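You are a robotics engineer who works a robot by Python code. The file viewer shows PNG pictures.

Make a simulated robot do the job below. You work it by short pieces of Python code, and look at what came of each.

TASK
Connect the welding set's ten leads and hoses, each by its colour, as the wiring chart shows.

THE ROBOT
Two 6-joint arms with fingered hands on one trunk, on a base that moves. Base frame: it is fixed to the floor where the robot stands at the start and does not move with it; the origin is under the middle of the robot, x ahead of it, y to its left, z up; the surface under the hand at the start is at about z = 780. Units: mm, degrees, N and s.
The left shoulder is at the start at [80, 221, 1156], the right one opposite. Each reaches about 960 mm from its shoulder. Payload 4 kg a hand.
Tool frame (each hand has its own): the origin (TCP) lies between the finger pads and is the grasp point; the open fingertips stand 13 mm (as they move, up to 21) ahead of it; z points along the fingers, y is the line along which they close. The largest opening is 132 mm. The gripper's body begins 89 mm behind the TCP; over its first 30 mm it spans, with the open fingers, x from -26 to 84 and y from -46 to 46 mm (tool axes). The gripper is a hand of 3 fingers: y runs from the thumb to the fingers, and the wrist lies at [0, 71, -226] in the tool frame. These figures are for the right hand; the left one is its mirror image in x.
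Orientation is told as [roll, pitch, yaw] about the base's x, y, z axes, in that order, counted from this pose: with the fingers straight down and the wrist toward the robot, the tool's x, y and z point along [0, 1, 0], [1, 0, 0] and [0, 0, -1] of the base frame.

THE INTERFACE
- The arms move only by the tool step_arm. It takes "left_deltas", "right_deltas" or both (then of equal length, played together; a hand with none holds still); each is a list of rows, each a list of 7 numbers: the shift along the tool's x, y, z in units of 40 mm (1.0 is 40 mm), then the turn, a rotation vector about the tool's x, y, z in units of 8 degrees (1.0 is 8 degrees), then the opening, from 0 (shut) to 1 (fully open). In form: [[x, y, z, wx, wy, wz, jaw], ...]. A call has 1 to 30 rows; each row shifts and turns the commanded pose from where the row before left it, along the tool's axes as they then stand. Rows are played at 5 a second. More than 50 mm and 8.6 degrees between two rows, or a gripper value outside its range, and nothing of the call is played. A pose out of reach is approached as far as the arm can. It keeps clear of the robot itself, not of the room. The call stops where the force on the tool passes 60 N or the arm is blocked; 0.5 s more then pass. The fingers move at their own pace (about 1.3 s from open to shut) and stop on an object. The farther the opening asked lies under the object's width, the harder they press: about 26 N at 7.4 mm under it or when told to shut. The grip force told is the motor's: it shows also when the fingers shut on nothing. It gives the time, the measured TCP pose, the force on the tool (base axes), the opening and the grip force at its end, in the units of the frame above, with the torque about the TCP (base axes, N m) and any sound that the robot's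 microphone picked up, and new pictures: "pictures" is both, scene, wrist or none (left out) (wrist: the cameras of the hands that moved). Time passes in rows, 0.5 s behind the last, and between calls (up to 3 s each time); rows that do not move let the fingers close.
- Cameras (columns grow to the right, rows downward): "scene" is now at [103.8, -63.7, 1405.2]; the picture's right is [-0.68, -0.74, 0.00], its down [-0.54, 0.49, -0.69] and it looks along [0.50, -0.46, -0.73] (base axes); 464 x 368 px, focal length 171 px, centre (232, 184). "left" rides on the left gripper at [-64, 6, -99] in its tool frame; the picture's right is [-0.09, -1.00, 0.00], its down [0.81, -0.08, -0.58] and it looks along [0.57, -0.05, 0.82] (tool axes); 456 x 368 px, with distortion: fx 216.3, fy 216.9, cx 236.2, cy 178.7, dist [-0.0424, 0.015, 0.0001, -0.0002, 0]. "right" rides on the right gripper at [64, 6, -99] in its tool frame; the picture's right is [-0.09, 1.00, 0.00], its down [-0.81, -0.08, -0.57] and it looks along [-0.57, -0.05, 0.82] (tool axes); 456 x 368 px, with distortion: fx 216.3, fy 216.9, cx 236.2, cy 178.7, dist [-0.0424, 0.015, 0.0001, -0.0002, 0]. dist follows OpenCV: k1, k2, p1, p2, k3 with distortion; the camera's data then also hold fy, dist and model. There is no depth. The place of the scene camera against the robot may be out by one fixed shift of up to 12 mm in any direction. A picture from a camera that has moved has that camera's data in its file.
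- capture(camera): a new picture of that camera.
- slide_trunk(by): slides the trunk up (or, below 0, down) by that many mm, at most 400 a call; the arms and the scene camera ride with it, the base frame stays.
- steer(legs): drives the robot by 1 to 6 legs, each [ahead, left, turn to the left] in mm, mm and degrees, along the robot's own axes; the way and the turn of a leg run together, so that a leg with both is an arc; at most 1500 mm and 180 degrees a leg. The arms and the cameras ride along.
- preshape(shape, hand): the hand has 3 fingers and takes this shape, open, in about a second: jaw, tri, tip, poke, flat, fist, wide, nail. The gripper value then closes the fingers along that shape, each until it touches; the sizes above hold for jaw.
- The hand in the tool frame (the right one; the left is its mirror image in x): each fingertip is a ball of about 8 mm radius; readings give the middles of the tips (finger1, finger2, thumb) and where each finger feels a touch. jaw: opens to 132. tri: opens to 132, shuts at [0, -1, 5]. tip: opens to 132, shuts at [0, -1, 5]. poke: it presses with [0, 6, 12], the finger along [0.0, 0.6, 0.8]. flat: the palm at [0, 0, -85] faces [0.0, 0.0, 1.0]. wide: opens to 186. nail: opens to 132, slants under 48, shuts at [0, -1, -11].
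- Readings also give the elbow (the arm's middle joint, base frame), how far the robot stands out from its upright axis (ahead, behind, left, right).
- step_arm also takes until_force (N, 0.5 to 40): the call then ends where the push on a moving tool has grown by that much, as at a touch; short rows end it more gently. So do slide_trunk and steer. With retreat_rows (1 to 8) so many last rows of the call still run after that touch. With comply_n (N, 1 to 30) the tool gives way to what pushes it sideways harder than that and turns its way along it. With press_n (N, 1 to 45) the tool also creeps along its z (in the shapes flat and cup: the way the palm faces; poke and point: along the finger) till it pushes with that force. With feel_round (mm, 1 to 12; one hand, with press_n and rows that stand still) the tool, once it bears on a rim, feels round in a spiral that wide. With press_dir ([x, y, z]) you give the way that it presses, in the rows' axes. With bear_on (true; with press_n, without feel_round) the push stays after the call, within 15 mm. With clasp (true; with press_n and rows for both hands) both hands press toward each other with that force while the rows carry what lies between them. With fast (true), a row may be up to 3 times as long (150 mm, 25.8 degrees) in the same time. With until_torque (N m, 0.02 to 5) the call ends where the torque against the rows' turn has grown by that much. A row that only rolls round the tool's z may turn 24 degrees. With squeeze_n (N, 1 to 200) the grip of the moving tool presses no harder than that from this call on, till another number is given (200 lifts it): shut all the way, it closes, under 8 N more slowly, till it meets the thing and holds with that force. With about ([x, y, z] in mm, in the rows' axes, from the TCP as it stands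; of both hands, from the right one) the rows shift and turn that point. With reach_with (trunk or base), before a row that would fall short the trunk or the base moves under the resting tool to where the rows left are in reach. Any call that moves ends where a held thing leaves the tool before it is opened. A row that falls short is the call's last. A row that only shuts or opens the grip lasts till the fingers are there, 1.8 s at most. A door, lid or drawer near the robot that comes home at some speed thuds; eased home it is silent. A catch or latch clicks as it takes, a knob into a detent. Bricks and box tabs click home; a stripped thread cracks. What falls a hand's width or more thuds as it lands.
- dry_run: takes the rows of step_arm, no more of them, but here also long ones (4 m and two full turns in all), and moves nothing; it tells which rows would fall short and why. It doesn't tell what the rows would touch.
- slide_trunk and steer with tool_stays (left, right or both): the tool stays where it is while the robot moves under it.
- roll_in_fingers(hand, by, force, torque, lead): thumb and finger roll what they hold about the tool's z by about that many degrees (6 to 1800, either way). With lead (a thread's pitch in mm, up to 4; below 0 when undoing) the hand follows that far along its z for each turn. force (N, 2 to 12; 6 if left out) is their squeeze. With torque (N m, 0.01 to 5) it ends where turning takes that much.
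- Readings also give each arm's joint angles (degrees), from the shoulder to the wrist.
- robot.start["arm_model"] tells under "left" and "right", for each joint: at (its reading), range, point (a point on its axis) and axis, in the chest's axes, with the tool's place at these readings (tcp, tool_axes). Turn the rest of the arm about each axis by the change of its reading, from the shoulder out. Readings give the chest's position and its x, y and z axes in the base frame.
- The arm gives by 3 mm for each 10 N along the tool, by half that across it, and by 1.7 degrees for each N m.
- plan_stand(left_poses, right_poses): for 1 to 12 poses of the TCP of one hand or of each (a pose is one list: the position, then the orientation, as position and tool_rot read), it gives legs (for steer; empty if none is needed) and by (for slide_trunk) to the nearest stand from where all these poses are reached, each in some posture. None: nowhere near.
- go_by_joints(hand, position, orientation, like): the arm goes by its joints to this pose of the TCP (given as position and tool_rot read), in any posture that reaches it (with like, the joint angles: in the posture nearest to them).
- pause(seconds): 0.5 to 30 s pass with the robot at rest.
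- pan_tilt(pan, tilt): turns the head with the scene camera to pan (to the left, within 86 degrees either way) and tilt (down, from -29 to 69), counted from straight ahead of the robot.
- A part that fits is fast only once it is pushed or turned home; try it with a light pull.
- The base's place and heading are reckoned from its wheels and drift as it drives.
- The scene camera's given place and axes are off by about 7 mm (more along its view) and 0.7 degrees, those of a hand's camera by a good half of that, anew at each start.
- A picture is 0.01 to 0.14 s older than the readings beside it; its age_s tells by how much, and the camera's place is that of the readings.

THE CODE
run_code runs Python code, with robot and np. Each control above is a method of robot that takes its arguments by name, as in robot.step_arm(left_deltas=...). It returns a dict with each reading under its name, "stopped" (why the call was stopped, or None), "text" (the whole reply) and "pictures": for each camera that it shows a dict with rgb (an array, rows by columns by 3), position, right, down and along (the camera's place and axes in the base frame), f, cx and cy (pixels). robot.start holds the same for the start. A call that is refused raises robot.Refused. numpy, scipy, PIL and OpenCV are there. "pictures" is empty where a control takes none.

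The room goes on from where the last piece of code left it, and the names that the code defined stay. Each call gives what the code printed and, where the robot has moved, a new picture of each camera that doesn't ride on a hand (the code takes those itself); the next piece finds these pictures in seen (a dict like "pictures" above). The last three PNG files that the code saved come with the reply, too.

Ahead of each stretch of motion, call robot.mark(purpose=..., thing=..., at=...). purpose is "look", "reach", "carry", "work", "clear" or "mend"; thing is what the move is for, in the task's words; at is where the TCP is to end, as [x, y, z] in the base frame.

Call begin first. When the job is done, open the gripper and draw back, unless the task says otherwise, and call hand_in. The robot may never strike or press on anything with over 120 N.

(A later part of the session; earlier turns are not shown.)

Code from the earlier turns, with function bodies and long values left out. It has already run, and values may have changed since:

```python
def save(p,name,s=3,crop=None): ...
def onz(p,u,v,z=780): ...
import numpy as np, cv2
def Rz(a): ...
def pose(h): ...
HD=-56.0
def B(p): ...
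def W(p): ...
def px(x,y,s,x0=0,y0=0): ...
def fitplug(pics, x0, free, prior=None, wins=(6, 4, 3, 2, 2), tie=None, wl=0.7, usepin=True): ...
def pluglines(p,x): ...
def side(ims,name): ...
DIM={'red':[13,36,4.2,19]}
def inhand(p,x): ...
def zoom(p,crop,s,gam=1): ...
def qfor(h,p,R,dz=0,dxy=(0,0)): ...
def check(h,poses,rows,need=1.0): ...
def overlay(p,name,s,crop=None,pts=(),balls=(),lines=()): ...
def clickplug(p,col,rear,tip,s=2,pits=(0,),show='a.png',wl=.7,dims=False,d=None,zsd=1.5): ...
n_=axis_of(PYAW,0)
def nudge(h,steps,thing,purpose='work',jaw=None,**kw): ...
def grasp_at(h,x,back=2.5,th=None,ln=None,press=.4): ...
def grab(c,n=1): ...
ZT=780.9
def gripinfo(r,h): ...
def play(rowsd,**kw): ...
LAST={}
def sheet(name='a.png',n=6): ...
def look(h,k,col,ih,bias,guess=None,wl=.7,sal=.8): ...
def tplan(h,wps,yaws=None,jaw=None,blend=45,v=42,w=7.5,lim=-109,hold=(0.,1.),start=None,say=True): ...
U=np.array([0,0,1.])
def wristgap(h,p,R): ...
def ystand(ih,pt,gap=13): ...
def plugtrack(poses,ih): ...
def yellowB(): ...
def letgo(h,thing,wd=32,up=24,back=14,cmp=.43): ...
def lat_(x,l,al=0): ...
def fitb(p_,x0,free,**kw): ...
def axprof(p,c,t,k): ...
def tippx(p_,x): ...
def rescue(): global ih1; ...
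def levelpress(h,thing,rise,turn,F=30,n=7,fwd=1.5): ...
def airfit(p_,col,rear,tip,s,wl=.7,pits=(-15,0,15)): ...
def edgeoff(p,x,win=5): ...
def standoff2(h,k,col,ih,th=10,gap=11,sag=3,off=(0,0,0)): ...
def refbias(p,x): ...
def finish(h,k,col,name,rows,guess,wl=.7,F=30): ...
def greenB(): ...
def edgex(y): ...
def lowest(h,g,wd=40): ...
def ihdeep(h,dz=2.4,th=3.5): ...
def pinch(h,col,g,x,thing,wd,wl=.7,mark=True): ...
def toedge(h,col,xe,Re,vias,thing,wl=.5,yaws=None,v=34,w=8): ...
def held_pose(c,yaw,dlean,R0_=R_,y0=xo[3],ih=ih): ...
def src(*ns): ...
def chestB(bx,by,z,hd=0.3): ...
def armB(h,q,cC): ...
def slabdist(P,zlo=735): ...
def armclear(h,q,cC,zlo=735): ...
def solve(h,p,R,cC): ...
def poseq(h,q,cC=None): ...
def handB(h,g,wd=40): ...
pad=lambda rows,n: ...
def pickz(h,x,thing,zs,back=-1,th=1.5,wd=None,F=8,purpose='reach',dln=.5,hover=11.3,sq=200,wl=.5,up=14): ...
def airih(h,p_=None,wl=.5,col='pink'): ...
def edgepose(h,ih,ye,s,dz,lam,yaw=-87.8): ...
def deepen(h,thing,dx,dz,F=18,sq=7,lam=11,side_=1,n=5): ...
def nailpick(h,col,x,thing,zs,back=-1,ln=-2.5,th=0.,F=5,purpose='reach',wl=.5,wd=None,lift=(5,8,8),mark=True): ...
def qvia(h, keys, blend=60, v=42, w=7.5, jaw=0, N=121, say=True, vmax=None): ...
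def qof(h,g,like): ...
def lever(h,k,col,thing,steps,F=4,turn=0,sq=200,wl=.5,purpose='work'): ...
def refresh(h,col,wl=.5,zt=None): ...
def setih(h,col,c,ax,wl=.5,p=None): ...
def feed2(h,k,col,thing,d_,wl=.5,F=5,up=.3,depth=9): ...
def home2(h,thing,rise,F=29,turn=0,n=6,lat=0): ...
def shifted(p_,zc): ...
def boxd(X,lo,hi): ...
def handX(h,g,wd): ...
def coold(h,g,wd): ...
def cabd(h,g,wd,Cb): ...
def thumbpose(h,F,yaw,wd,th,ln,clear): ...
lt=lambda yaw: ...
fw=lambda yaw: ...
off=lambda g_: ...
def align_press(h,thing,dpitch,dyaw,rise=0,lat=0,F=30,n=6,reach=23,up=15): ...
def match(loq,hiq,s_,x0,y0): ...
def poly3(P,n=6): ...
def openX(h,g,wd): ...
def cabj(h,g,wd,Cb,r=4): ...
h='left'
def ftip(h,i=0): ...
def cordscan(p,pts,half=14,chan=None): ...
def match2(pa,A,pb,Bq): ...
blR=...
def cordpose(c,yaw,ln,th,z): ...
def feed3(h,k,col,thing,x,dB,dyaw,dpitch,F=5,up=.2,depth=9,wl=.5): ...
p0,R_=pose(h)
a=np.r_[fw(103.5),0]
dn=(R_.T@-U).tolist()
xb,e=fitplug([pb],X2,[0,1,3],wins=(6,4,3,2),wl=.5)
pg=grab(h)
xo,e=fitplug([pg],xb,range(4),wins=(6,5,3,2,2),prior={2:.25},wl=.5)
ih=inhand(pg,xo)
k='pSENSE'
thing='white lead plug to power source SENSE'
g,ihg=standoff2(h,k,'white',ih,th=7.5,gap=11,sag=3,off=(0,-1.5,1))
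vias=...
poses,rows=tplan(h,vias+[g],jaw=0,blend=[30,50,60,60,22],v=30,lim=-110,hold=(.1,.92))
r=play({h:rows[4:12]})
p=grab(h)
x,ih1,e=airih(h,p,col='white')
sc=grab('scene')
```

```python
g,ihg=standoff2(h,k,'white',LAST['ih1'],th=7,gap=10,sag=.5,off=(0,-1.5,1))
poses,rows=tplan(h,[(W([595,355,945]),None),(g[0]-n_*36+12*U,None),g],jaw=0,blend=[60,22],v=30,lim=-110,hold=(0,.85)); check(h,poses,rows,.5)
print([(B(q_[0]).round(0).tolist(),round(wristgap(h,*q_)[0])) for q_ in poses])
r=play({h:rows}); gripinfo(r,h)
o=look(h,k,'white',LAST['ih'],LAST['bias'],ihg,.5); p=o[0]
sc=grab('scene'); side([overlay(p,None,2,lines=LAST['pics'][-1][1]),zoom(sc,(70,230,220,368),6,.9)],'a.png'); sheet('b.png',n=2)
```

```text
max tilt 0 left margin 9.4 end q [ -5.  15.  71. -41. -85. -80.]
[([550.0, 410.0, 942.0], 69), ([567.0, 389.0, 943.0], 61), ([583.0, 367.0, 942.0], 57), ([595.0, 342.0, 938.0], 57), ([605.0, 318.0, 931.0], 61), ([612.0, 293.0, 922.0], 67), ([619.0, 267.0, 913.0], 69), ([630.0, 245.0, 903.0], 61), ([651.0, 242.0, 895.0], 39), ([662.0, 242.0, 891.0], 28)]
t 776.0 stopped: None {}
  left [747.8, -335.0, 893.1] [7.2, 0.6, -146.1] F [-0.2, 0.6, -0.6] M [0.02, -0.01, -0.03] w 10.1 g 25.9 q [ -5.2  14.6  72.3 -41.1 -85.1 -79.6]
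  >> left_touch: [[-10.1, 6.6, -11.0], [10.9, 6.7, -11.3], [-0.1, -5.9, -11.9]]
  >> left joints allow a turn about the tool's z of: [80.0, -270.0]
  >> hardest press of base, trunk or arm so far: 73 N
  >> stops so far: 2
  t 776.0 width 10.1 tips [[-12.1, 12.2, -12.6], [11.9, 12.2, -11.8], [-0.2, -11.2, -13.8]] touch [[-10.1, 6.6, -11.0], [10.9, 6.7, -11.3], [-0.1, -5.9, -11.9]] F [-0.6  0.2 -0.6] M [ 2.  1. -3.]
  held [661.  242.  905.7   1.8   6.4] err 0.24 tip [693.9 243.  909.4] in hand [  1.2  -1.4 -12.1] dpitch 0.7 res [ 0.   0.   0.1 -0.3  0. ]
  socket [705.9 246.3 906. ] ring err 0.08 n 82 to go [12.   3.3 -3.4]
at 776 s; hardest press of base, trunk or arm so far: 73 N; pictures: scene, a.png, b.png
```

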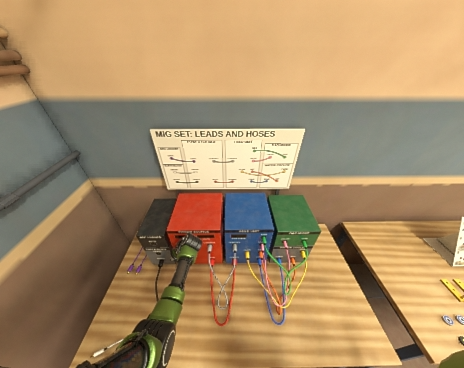

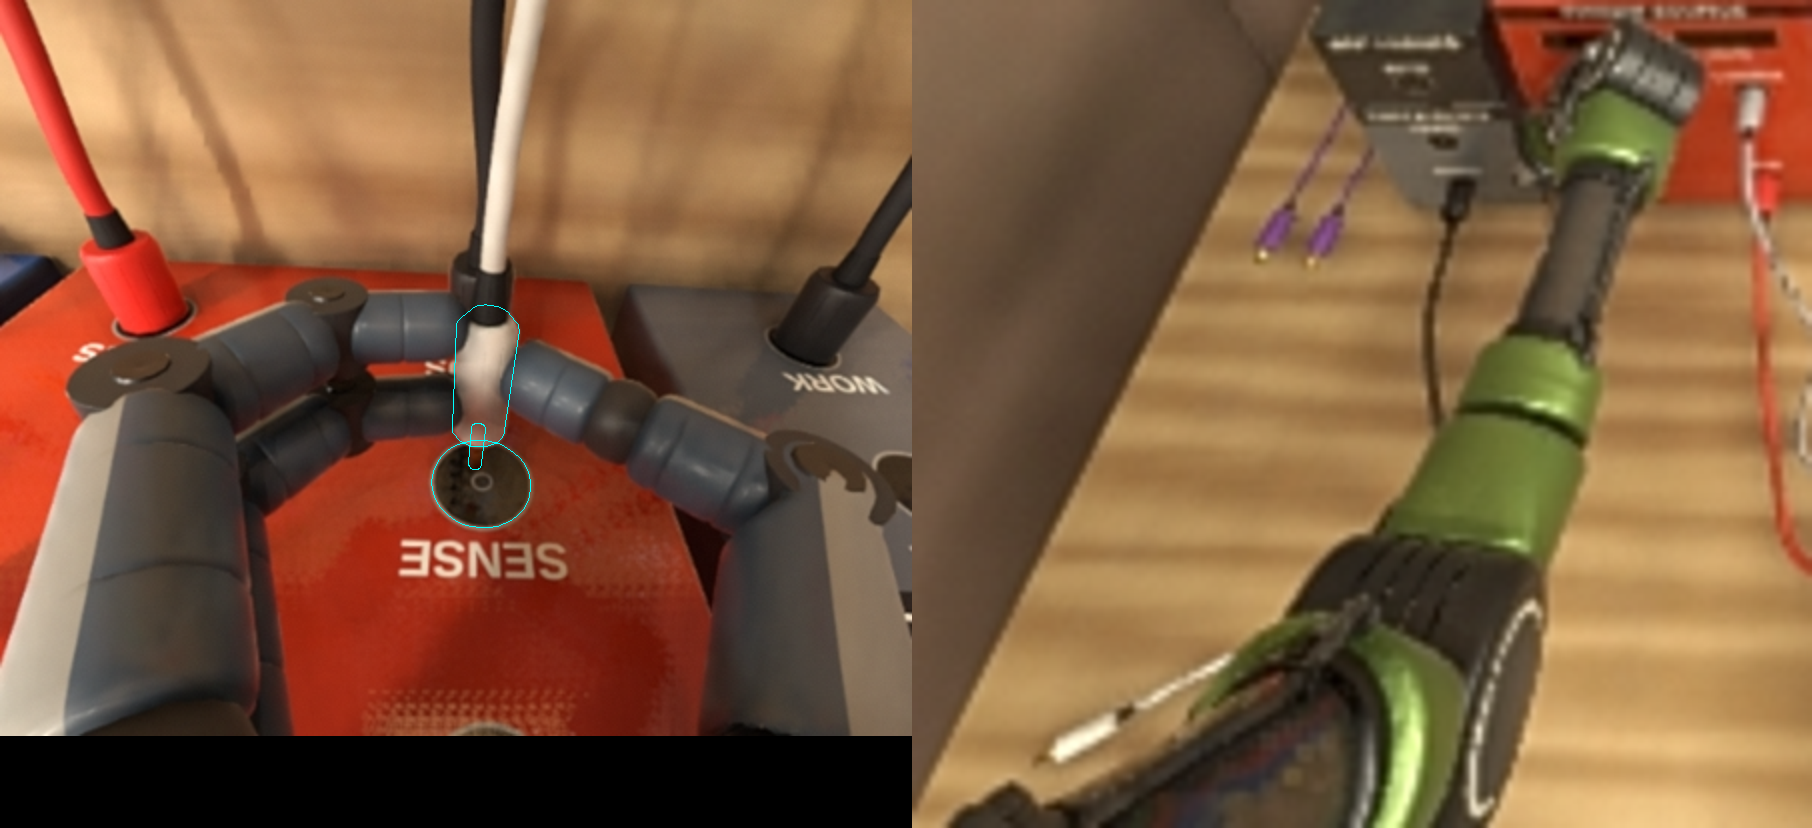

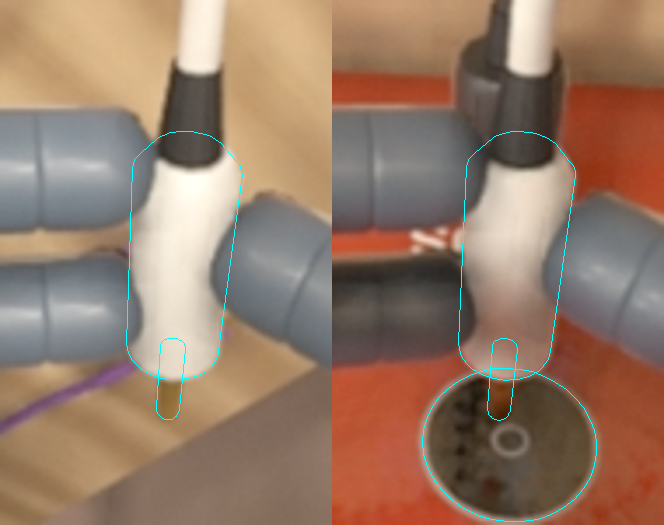

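```python
nb=Rz(-HD)@n_
def closein(h,k,col,thing,dB,gap=3.2,wl=.5):
    L=dB@nb; v=dB-nb*gap+[0,0,.2]; r=nudge(h,[v*.6,v*.4],thing,purpose='carry',jaw=0); return look(h,k,col,LAST['ih'],LAST['bias'],LAST['ih1'],wl)
o=closein(h,k,'white',thing,o[4]); print(wristgap(h,*pose(h)))
if o[5]: r,o=feed2(h,k,'white',thing,o[4],F=4,up=.2)
```

```text
t 777.2 stopped: None {}
  left [754.1, -340.6, 889.8] [7.3, 0.6, -146.1] F [0.6, 0.7, 0.1] M [0.0, -0.01, 0.01] w 9.3 g 25.8 q [ -4.8  16.   69.7 -41.2 -84.  -79.2]
  >> left_touch: [[-9.8, 7.7, -10.9], [11.0, 6.5, -9.9], [0.3, -7.4, -11.5]]
  >> left joints allow a turn about the tool's z of: [80.0, -270.0]
  >> hardest press of base, trunk or arm so far: 73 N
  >> stops so far: 2
  went [ 8.1  2.7 -3.8] F [-0.2  0.9  0.1] M [ 0.8 -0.6  1. ]
  held [669.2 245.5 901.2   2.3   4.8] err 0.20 tip [702.2 246.8 903.9] in hand [  1.2  -1.8 -11.6] dpitch -0.9 res [ 0.   0.   0.1 -0.2 -0.1]
  socket [706.3 246.4 904.9] ring err 0.10 n 78 to go [ 4.1 -0.4  0.9]
(np.float64(20.267158566620587), np.float64(1112.5995172989294))
t 778.8 stopped: stopped in row 5 (left hand): the force on the tool changed by as much as was asked; the commanded pose now lies on the row's line, as far along as the tool got {}
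  left [757.4, -346.2, 892.5] [7.3, 0.6, -146.1] F [-1.0, 0.8, 0.5] M [-0.03, -0.09, -0.02] w 9.2 g 25.9 q [ -4.7  17.1  68.5 -41.2 -83.8 -79.1]
  >> left_touch: [[-10.2, 7.7, -10.7], [11.7, 6.4, -9.8], [0.2, -7.1, -12.2]]
  >> left joints allow a turn about the tool's z of: [80.0, -270.0]
  >> hardest press of base, trunk or arm so far: 73 N
  >> stops so far: 2
  >> stopped in row 5 (left hand): the force on the tool changed by as much as was asked; the commanded pose now lies on the row's line, as far along as the tool got
  went [ 6.4 -0.8  3. ] F [-1.2 -0.4  0.5] M [ 5.8 -7.5 -2. ]
  t 778.8 width 9.2 tips [[-12.1, 12.2, -12.7], [12.0, 11.2, -10.8], [0.1, -12.3, -13.6]] touch [[-10.2, 7.7, -10.7], [11.7, 6.4, -9.8], [0.2, -7.1, -12.2]] F [-1.2 -0.4  0.5] M [ 6. -8. -2.]
  held [675.4 245.4 903.8   2.    6.2] err 0.14 tip [708.3 246.5 907.4] in hand [  1.2  -1.7 -11.6] dpitch 0.4 res [ 0.   0.   0.1 -0.2  0. ]
  socket [705.7 246.5 905.9] ring err 0.10 n 65 to go [-2.6  0.  -1.5]
at 779 s; hardest press of base, trunk or arm so far: 73 N; pictures: scene, a.png
```

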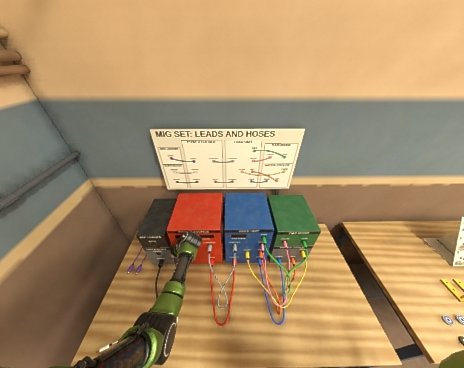

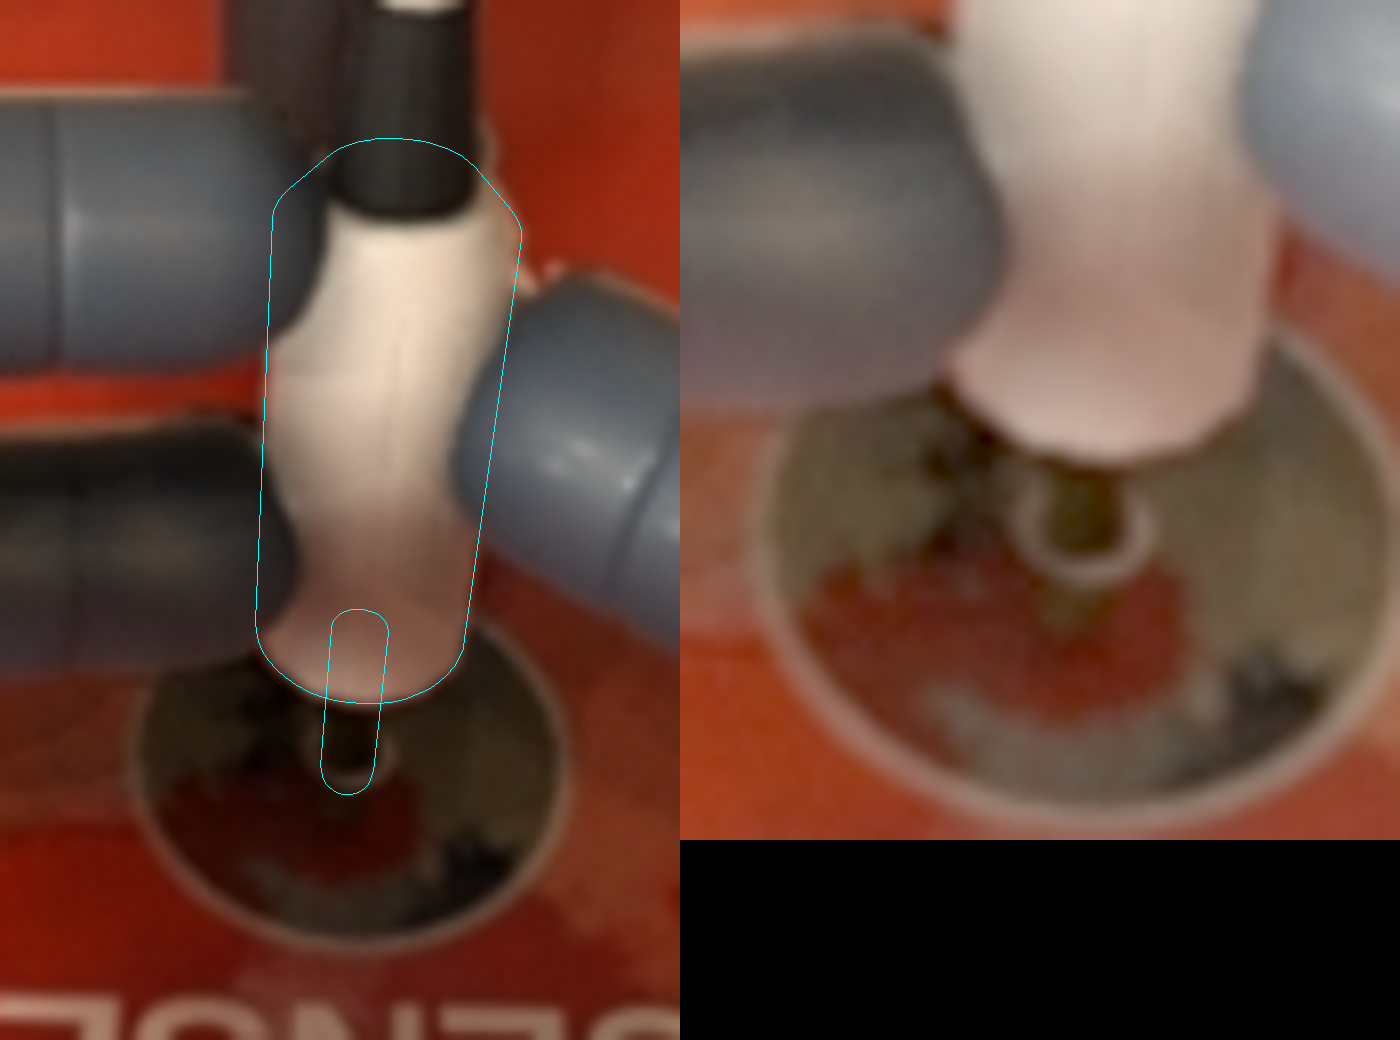

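```python
r,o=lever(h,k,'white',thing,[(0,0,-.7),(0,0,-.4),(0,0,0)],F=5); sheet(n=3)
```

```text
t 779.7 stopped: None {}
  left [758.0, -345.8, 890.6] [7.3, 0.6, -146.1] F [-2.8, 5.0, 1.4] M [-0.1, -0.08, -0.01] w 9.3 g 25.8 q [ -4.7  17.4  67.7 -41.3 -83.5 -78.8]
  >> left_mean force: [-3.07, 3.7, 2.15]
  >> left_touch: [[-11.3, 7.7, -10.8], [11.0, 5.5, -11.6], [0.0, -7.4, -11.8]]
  >> right_mean force: [-0.04, -0.47, 0.19]
  >> left joints allow a turn about the tool's z of: [80.0, -270.0]
  >> hardest press of base, trunk or arm so far: 73 N
  >> stops so far: 2
  t 779.7 width 9.3 tips [[-12.1, 12.2, -12.7], [12.0, 11.2, -10.8], [0.1, -12.3, -13.6]] touch [[-11.3, 7.7, -10.8], [11.0, 5.5, -11.6], [0.0, -7.4, -11.8]] F [-5.7  0.5  1.4] M [  1. -13.  -1.]
  went [ 0.2 -0.1 -1.5] None
  held [676.1 245.2 902.8   2.5   7.9] err 0.20 tip [708.9 246.6 907.4] in hand [  1.2  -1.7 -11.7] dpitch 2.2 res [ 0.   0.   0.1 -0.3  0.1]
  socket [706.2 246.6 905.7] ring err 0.09 n 64 to go [-2.7 -0.  -1.6]
at 780 s; hardest press of base, trunk or arm so far: 73 N; pictures: scene, a.png
```

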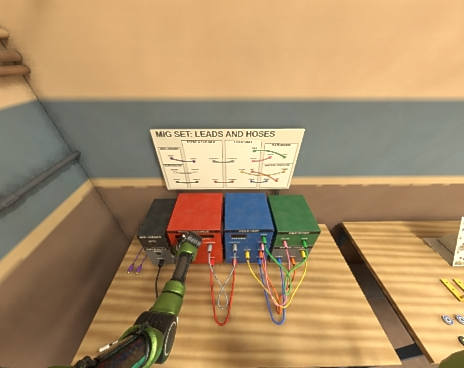

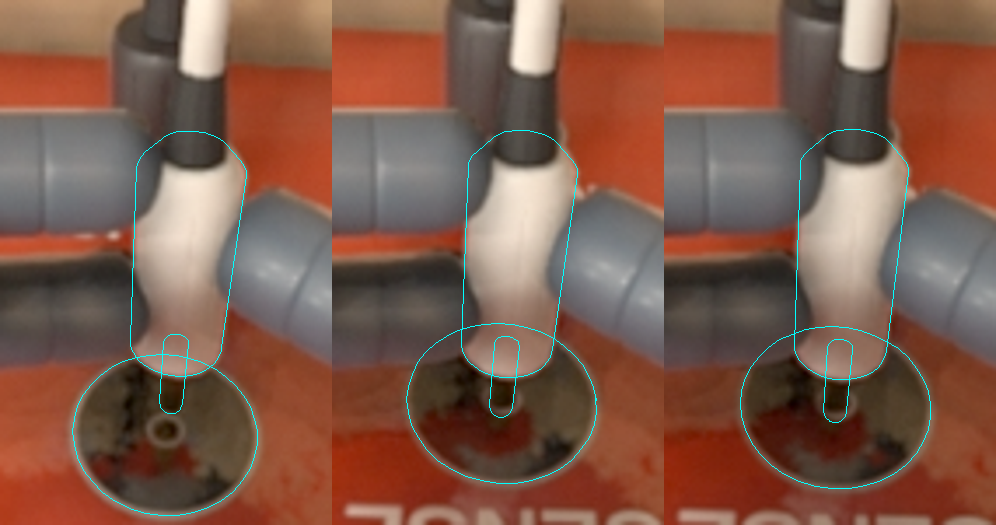

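```python
r,o=lever(h,k,'white',thing,[(0,0,1.8),(0,0,1.6),(0,0,1.2)],F=4); sheet(n=3); print(wristgap(h,*pose(h)))
```

```text
t 780.7 stopped: None {}
  left [758.5, -345.5, 893.4] [7.1, 0.7, -146.0] F [-1.1, 2.7, -1.2] M [0.0, 0.01, 0.03] w 9.2 g 26.1 q [ -4.8  17.3  68.5 -41.2 -84.2 -79.3]
  >> left_touch: [[-11.0, 6.8, -10.8], [11.7, 6.1, -9.7], [0.2, -6.5, -11.7]]
  >> left joints allow a turn about the tool's z of: [80.0, -270.0]
  >> hardest press of base, trunk or arm so far: 73 N
  >> stops so far: 2
  t 780.7 width 9.2 tips [[-12.4, 11.8, -11.9], [12.0, 11.2, -10.8], [0.1, -12.3, -13.6]] touch [[-11.0, 6.8, -10.8], [11.7, 6.1, -9.7], [0.2, -6.5, -11.7]] F [-2.9  0.6 -1.2] M [-1.  1.  3.]
  went [-0.6  0.8  2.4] None
  held [675.7 245.7 904.8   2.4   3.9] err 0.19 tip [708.7 247.1 907.1] in hand [  1.2  -1.6 -11. ] dpitch -1.7 res [ 0.   0.   0.  -0.1 -0.1]
  socket [705.9 247.1 905.5] ring err 0.08 n 63 to go [-2.9 -0.  -1.5]
(np.float64(13.79777069141646), np.float64(1116.8655399281308))
at 781 s; hardest press of base, trunk or arm so far: 73 N; pictures: scene, a.png
```

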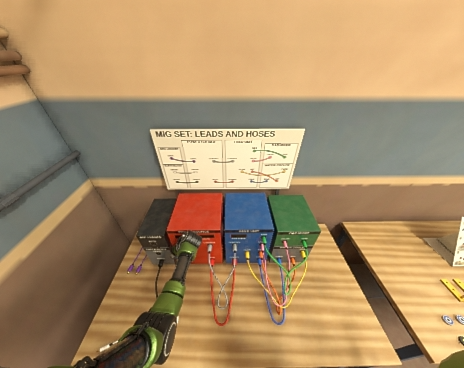

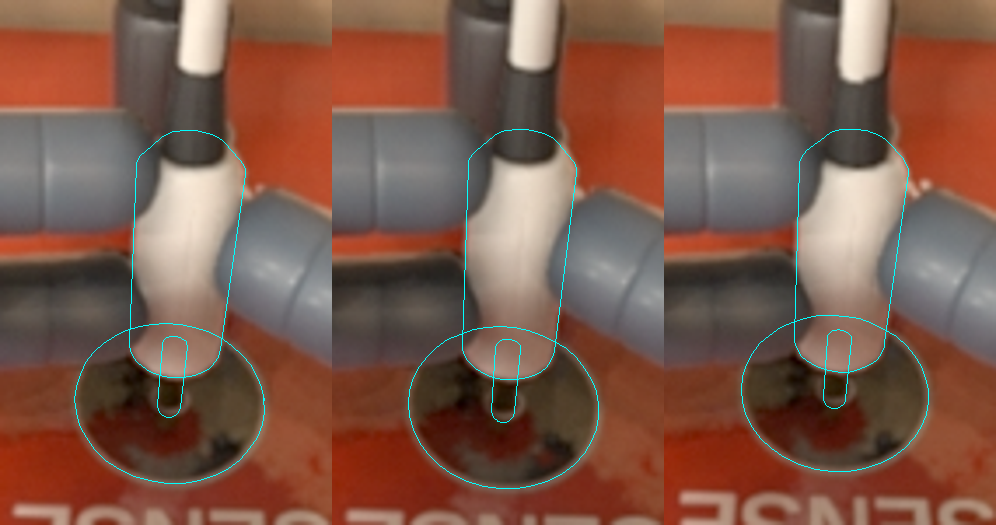

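```python
r,o=lever(h,k,'white',thing,[(0,0,1.2),(0,0,.8),(0,0,.3),(0,0,0)],F=9); print(wristgap(h,*pose(h))); p=o[0]
side([overlay(p,None,8,(195,135,280,265),lines=LAST['pics'][-1][1][:2]),zoom(p,(205,195,265,265),12,.55)],'a.png')
```

```text
t 782.1 stopped: None {}
  left [761.6, -349.3, 896.1] [7.0, 0.6, -146.0] F [-3.0, 3.7, -2.1] M [0.01, -0.01, 0.0] w 9.3 g 25.9 q [ -4.6  18.   67.8 -41.2 -84.1 -79.4]
  >> left_mean force: [-2.7, 4.05, -2.07]
  >> left_touch: [[-11.3, 6.5, -10.4], [11.1, 5.9, -9.8], [1.1, -5.6, -10.3]]
  >> right_mean force: [-0.16, -0.21, -0.11]
  >> left joints allow a turn about the tool's z of: [80.0, -270.0]
  >> hardest press of base, trunk or arm so far: 73 N
  >> stops so far: 2
  t 782.1 width 9.3 tips [[-12.4, 11.6, -12.7], [12.3, 10.8, -11.0], [0.1, -12.3, -13.6]] touch [[-11.3, 6.5, -10.4], [11.1, 5.9, -9.8], [1.1, -5.6, -10.3]] F [-4.7 -0.4 -2.1] M [1. 0. 0.]
  went [4.8 0.6 2.3] None
  held [680.9 246.3 905.9   2.4   1.4] err 0.25 tip [714.  247.7 906.6] in hand [  1.1  -1.6 -10.3] dpitch -4.2 res [ 0.  -0.  -0.   0.1 -0.2]
  socket [706.7 247.3 905.3] ring err 0.09 n 56 to go [-7.3 -0.4 -1.3]
(np.float64(8.236215449003389), np.float64(1118.6223465997987))
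at 782 s; hardest press of base, trunk or arm so far: 73 N; pictures: scene, a.png
```

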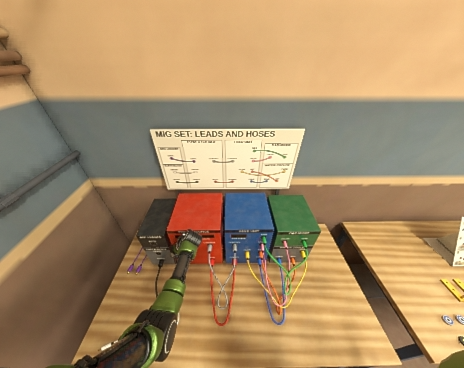

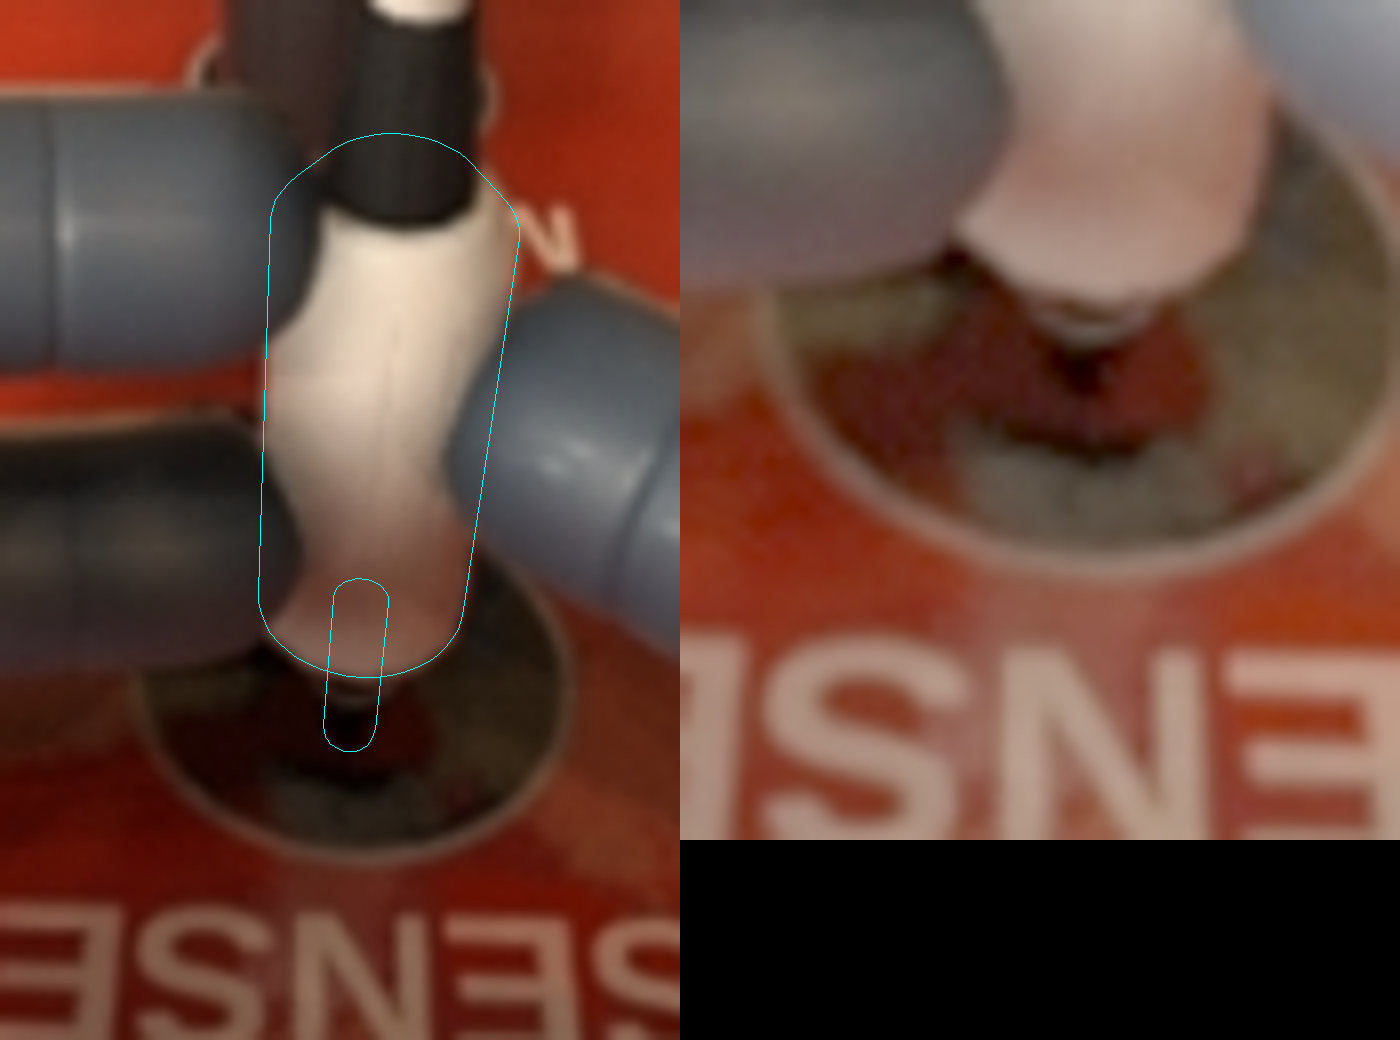

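```python
r=home2(h,thing,-1.3,F=26,n=9,turn=2.4); print(wristgap(h,*pose(h)))
```

```text
t 784.4 stopped: None {'heard': 'snap'}
  left [767.5, -357.2, 895.5] [9.0, 0.7, -146.0] F [-15.1, 20.1, 0.9] M [-0.16, -0.07, -0.05] w 10.0 g 26.0 q [ -4.6  19.2  65.5 -41.6 -81.9 -77.6]
  >> left_mean force: [-10.75, 15.47, -0.26]
  >> left_touch: [[-12.3, 7.2, -11.9], [12.8, 7.7, -8.7], [-0.4, -6.2, -12.9]]
  >> right_mean force: [-0.11, 0.23, -0.11]
  >> left joints allow a turn about the tool's z of: [80.0, -270.0]
  >> heard: snap
  >> hardest press of base, trunk or arm so far: 73 N
  >> stops so far: 2
  t 784.4 width 10.0 tips [[-12.4, 11.6, -12.7], [12.3, 10.8, -11.0], [-0.3, -12.0, -14.2]] touch [[-12.3, 7.2, -11.9], [12.8, 7.7, -8.7], [-0.4, -6.2, -12.9]] F [-25.1  -1.3   0.9] M [ -3. -17.  -5.]
  went [9.5 0.5 0. ] snap
t 785.2 stopped: None {}
  left [766.6, -356.1, 895.4] [9.6, 0.6, -146.0] F [4.1, -1.9, -0.3] M [0.05, 0.07, 0.04] w 9.9 g 25.4 q [ -4.6  17.6  68.1 -41.7 -82.2 -77.7]
  >> left_touch: [[-11.9, 7.5, -11.0], [12.6, 6.0, -9.9], [-0.5, -6.2, -11.7]]
  >> left joints allow a turn about the tool's z of: [80.0, -270.0]
  >> hardest press of base, trunk or arm so far: 73 N
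  >> stops so far: 2
  pull: commanded 16.6, went [-1.7  0.3 -0.4] F [ 3.9  2.3 -0.3] width 9.9
(np.float64(9.410738304664655), np.float64(1116.7975944175464))
at 785 s; hardest press of base, trunk or arm so far: 73 N; pictures: scene, a.png
```

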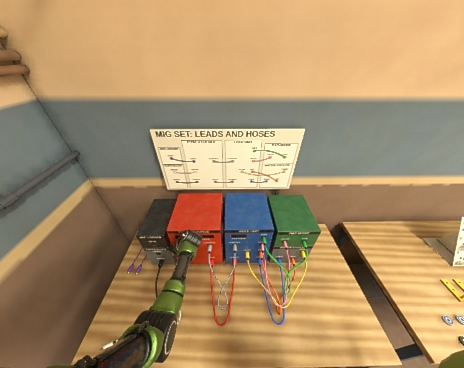

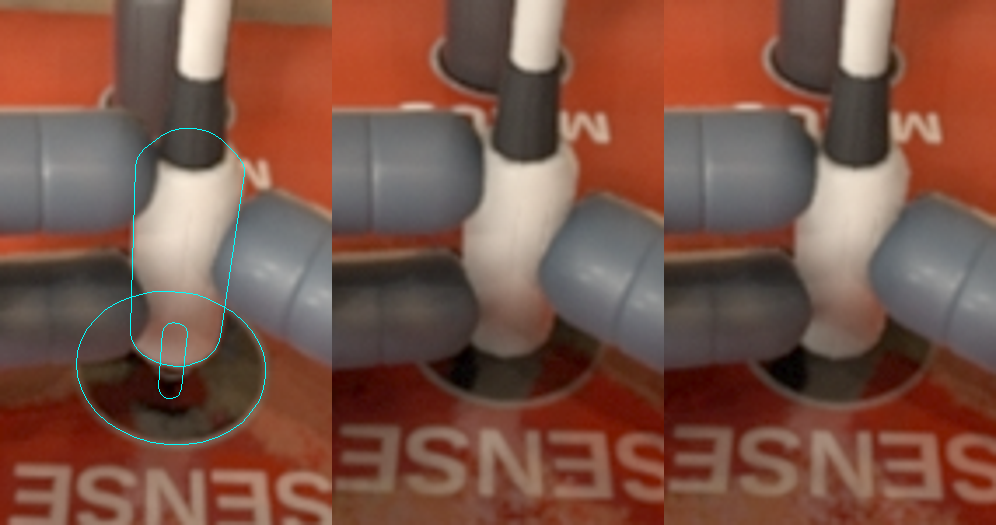

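```python
r=letgo(h,thing,wd=28,up=30,back=20)
sc=grab('scene'); zoom(sc,(70,300,150,368),12,.9).save('a.png')
```

```text
t 787.9 stopped: None {}
  left [751.6, -335.8, 924.2] [9.5, 0.7, -146.0] F [0.7, 0.3, -0.1] M [0.02, 0.0, 0.04] w 28.1 g 0.0 q [ -5.1  12.8  79.6 -41.3 -87.5 -81.9]
  >> left joints allow a turn about the tool's z of: [80.0, -60.0]
  >> hardest press of base, trunk or arm so far: 73 N
  >> stops so far: 2
at 788 s; hardest press of base, trunk or arm so far: 73 N; pictures: scene, a.png
```

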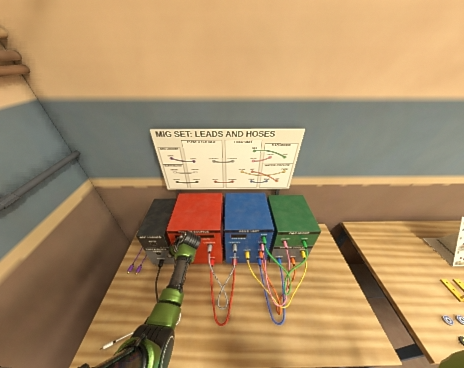

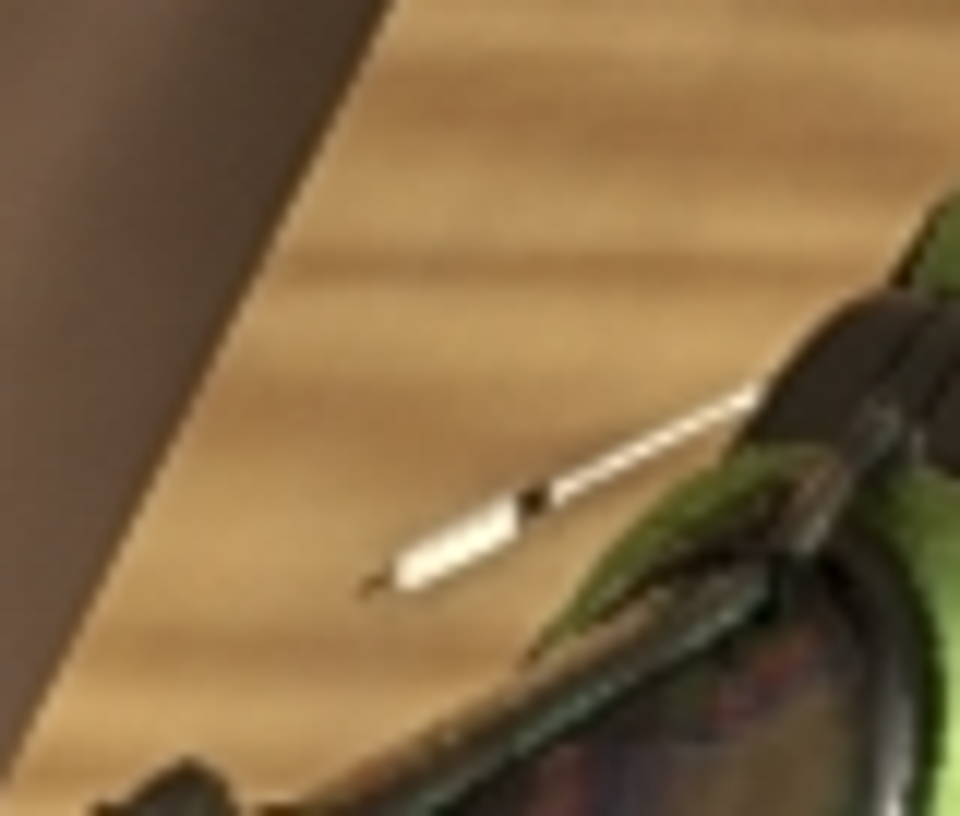

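```python
a_=B(onz(sc,*px(515,515,12,70,300),ZT+7)); b_=B(onz(sc,*px(397,575,12,70,300),ZT+7)); c_=(a_+b_)/2; yw=np.degrees(np.arctan2(*(b_-a_)[[1,0]])); print(c_,yw)
XW=np.r_[c_[:2],ZT+7,yw,0,DIM['white']]
gn=grasp_at(h,XW,back=.3,th=1.2,ln=-2.6); gh=(gn[0]+30*U,gn[1]); print(B(gn[0]),qfor(h,*gn),qfor(h,*gh))
poses,rows=tplan(h,[(W([590,300,950]),None),(W([420,450,900]),None),gh],jaw=25/132,blend=[60,100],v=44,lim=-110); check(h,poses,rows,.5)
print([B(q_[0]).round(0).tolist() for q_ in poses]); d=robot.dry_run(left_deltas=rows); print(d['text'][:300])
```

```text
[341.  517.8 787.9] 116.36043564704251
[340.7 517.3 778.9] (10.9, array([  53.,   14.,   52.,  -19., -104.,  -25.])) (4.5, array([  53.,   11.,   61.,  -20., -110.,  -27.]))
  max tilt 14 left margin 4.5 end q [  53.   11.   61.  -20. -110.  -27.]
[[647.0, 257.0, 930.0], [619.0, 278.0, 940.0], [594.0, 298.0, 943.0], [572.0, 316.0, 943.0], [552.0, 333.0, 939.0], [534.0, 350.0, 933.0], [516.0, 365.0, 928.0], [499.0, 380.0, 923.0], [482.0, 396.0, 918.0], [464.0, 411.0, 911.0], [446.0, 427.0, 904.0], [428.0, 442.0, 894.0], [410.0, 458.0, 882.0], [392.0, 474.0, 866.0], [374.0, 489.0, 847.0], [356.0, 504.0, 826.0], [344.0, 515.0, 812.0], [341.0, 517.0, 809.0]]
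every row is in reach
left fingertips at the last pose, as now bent (base frame): [[812.0, 63.0, 819.0], [824.0, 84.0, 819.0], [779.0, 96.0, 822.0]]
at 788 s; hardest press of base, trunk or arm so far: 73 N; pictures: scene
```

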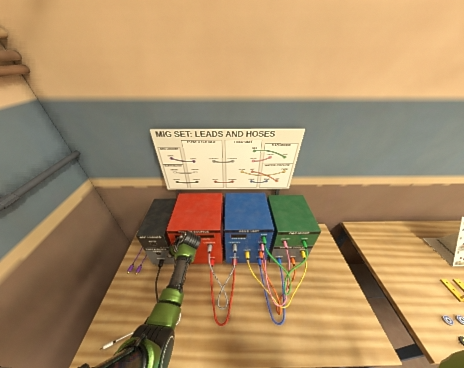

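```python
thing='second plug of white lead'
robot.mark(purpose='reach',thing=thing,at=gn[0].round().tolist())
r=play({h:rows}); assert not r['stopped']; p=grab(h); save(p,'a.png',2)
```

```text
t 792.1 stopped: None {}
  left [799.6, 85.7, 808.9] [1.1, 2.5, -29.7] F [-0.6, -0.1, -1.0] M [0.02, 0.02, 0.02] w 24.9 g 0.0 q [  53.2   11.    62.3  -20.2 -110.8  -27.7]
  >> left joints allow a turn about the tool's z of: [140.0, -200.0]
  >> hardest press of base, trunk or arm so far: 73 N
  >> stops so far: 2
at 792 s; hardest press of base, trunk or arm so far: 73 N; pictures: scene, a.png
```

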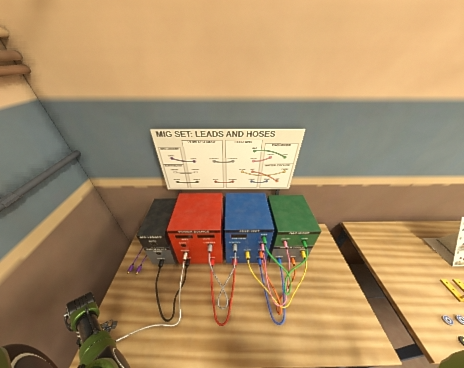

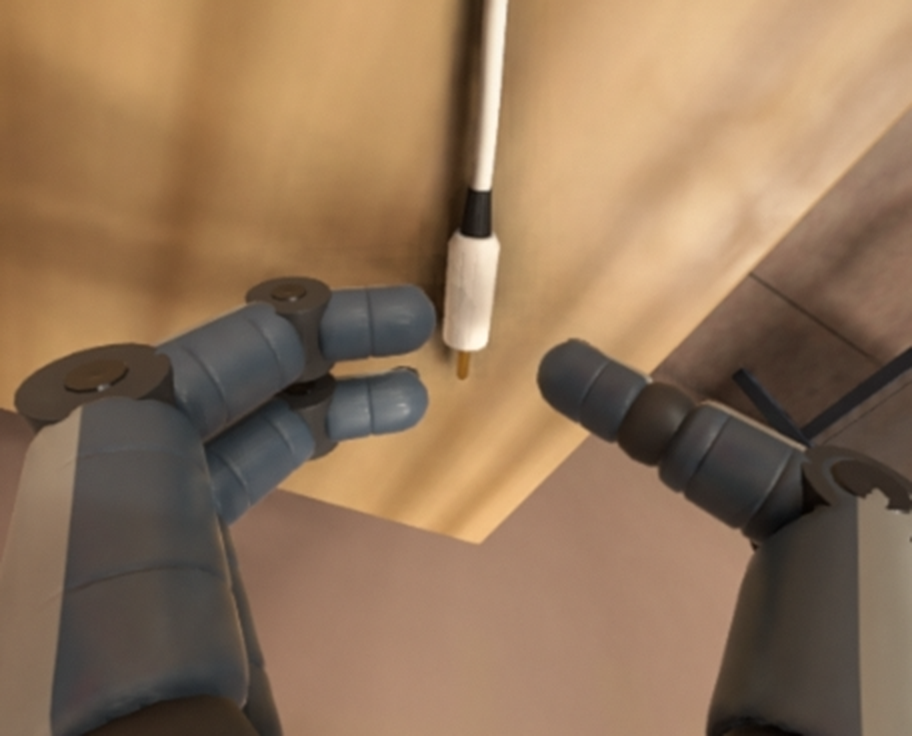

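```python
X=clickplug(p,'white',(475,238),(463,379),2,wl=.5,show='b.png'); X[2]=ZT+7.4; X,e=fitplug([p],X,[0,1,3],wins=(3,2),wl=.5); X[2]=ZT+7; print(X,e)
r,ih=nailpick(h,'white',X,thing,zs=ZT-.5,back=1.2,th=1.2,ln=-2.4); print([ftip(h,i) for i in range(3)])
p=LAST['pics'][-1][0]; side([overlay(p,None,2),overlay(p,None,6,(170,110,310,250),lines=LAST['pics'][-1][1])],'a.png')
```

```text
white [345.6 514.3 789.3 116.6   0.    7.   34.7   1.9  15.8] err 0.13 click length 49.5
[345.2 514.8 787.9 116.6   0.    7.   34.7   1.9  15.8] 0.14357411216127527
left margin 5.4 end q [  52.   14.   53.  -19. -105.  -24.]
t 793.3 stopped: None {}
  left [797.3, 78.4, 780.2] [1.1, 2.5, -29.7] F [-0.4, 0.0, 0.9] M [0.01, 0.01, 0.01] w 23.3 g 0.0 q [  52.3   13.4   53.7  -19.  -105.2  -24.7]
  >> left joints allow a turn about the tool's z of: [140.0, -200.0]
  >> hardest press of base, trunk or arm so far: 73 N
  >> stops so far: 2
  before [346.1 513.5 780.2] aim [345.3 513.5 780.2] [ 1.3 -0.3 -7.9]
t 795.1 stopped: None {}
  left [797.3, 79.5, 775.9] [1.1, 2.5, -29.7] F [-0.1, 0.6, 0.1] M [-0.03, -0.01, -0.02] w 11.5 g 25.9 q [  52.4   13.8   52.3  -18.9 -104.4  -24.5]
  >> left_mean force: [-0.51, 0.07, 2.77]
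  >> left_touch: [[-11.0, 8.1, -10.5], [12.3, 7.7, -11.7], [-0.7, -6.3, -13.0]]
  >> right_mean force: [-0.02, -0.05, 0.04]
  >> left joints allow a turn about the tool's z of: [140.0, -200.0]
  >> hardest press of base, trunk or arm so far: 73 N
  >> stops so far: 2
  t 795.1 width 11.5 tips [[-11.7, 11.9, -12.3], [12.4, 12.8, -12.2], [0.1, -12.3, -14.0]] touch [[-11.0, 8.1, -10.5], [12.3, 7.7, -11.7], [-0.7, -6.3, -13.0]] F [-0.6  0.3  0.1] M [-1. -3. -2.]
  bench [345.2 514.1 775.9]
  gripped [344.8 513.8 788.  114.4   0. ] err 0.19 [  0.3  -1.3 -11.7] [99.9  3.3  1.8]
  bias [0.9 1.4]
[array([361.9, 508.9, 787.8]), array([352. , 530.9, 788.1]), array([335.1, 508.8, 790.7])]
at 795 s; hardest press of base, trunk or arm so far: 73 N; pictures: scene, b.png, a.png
```

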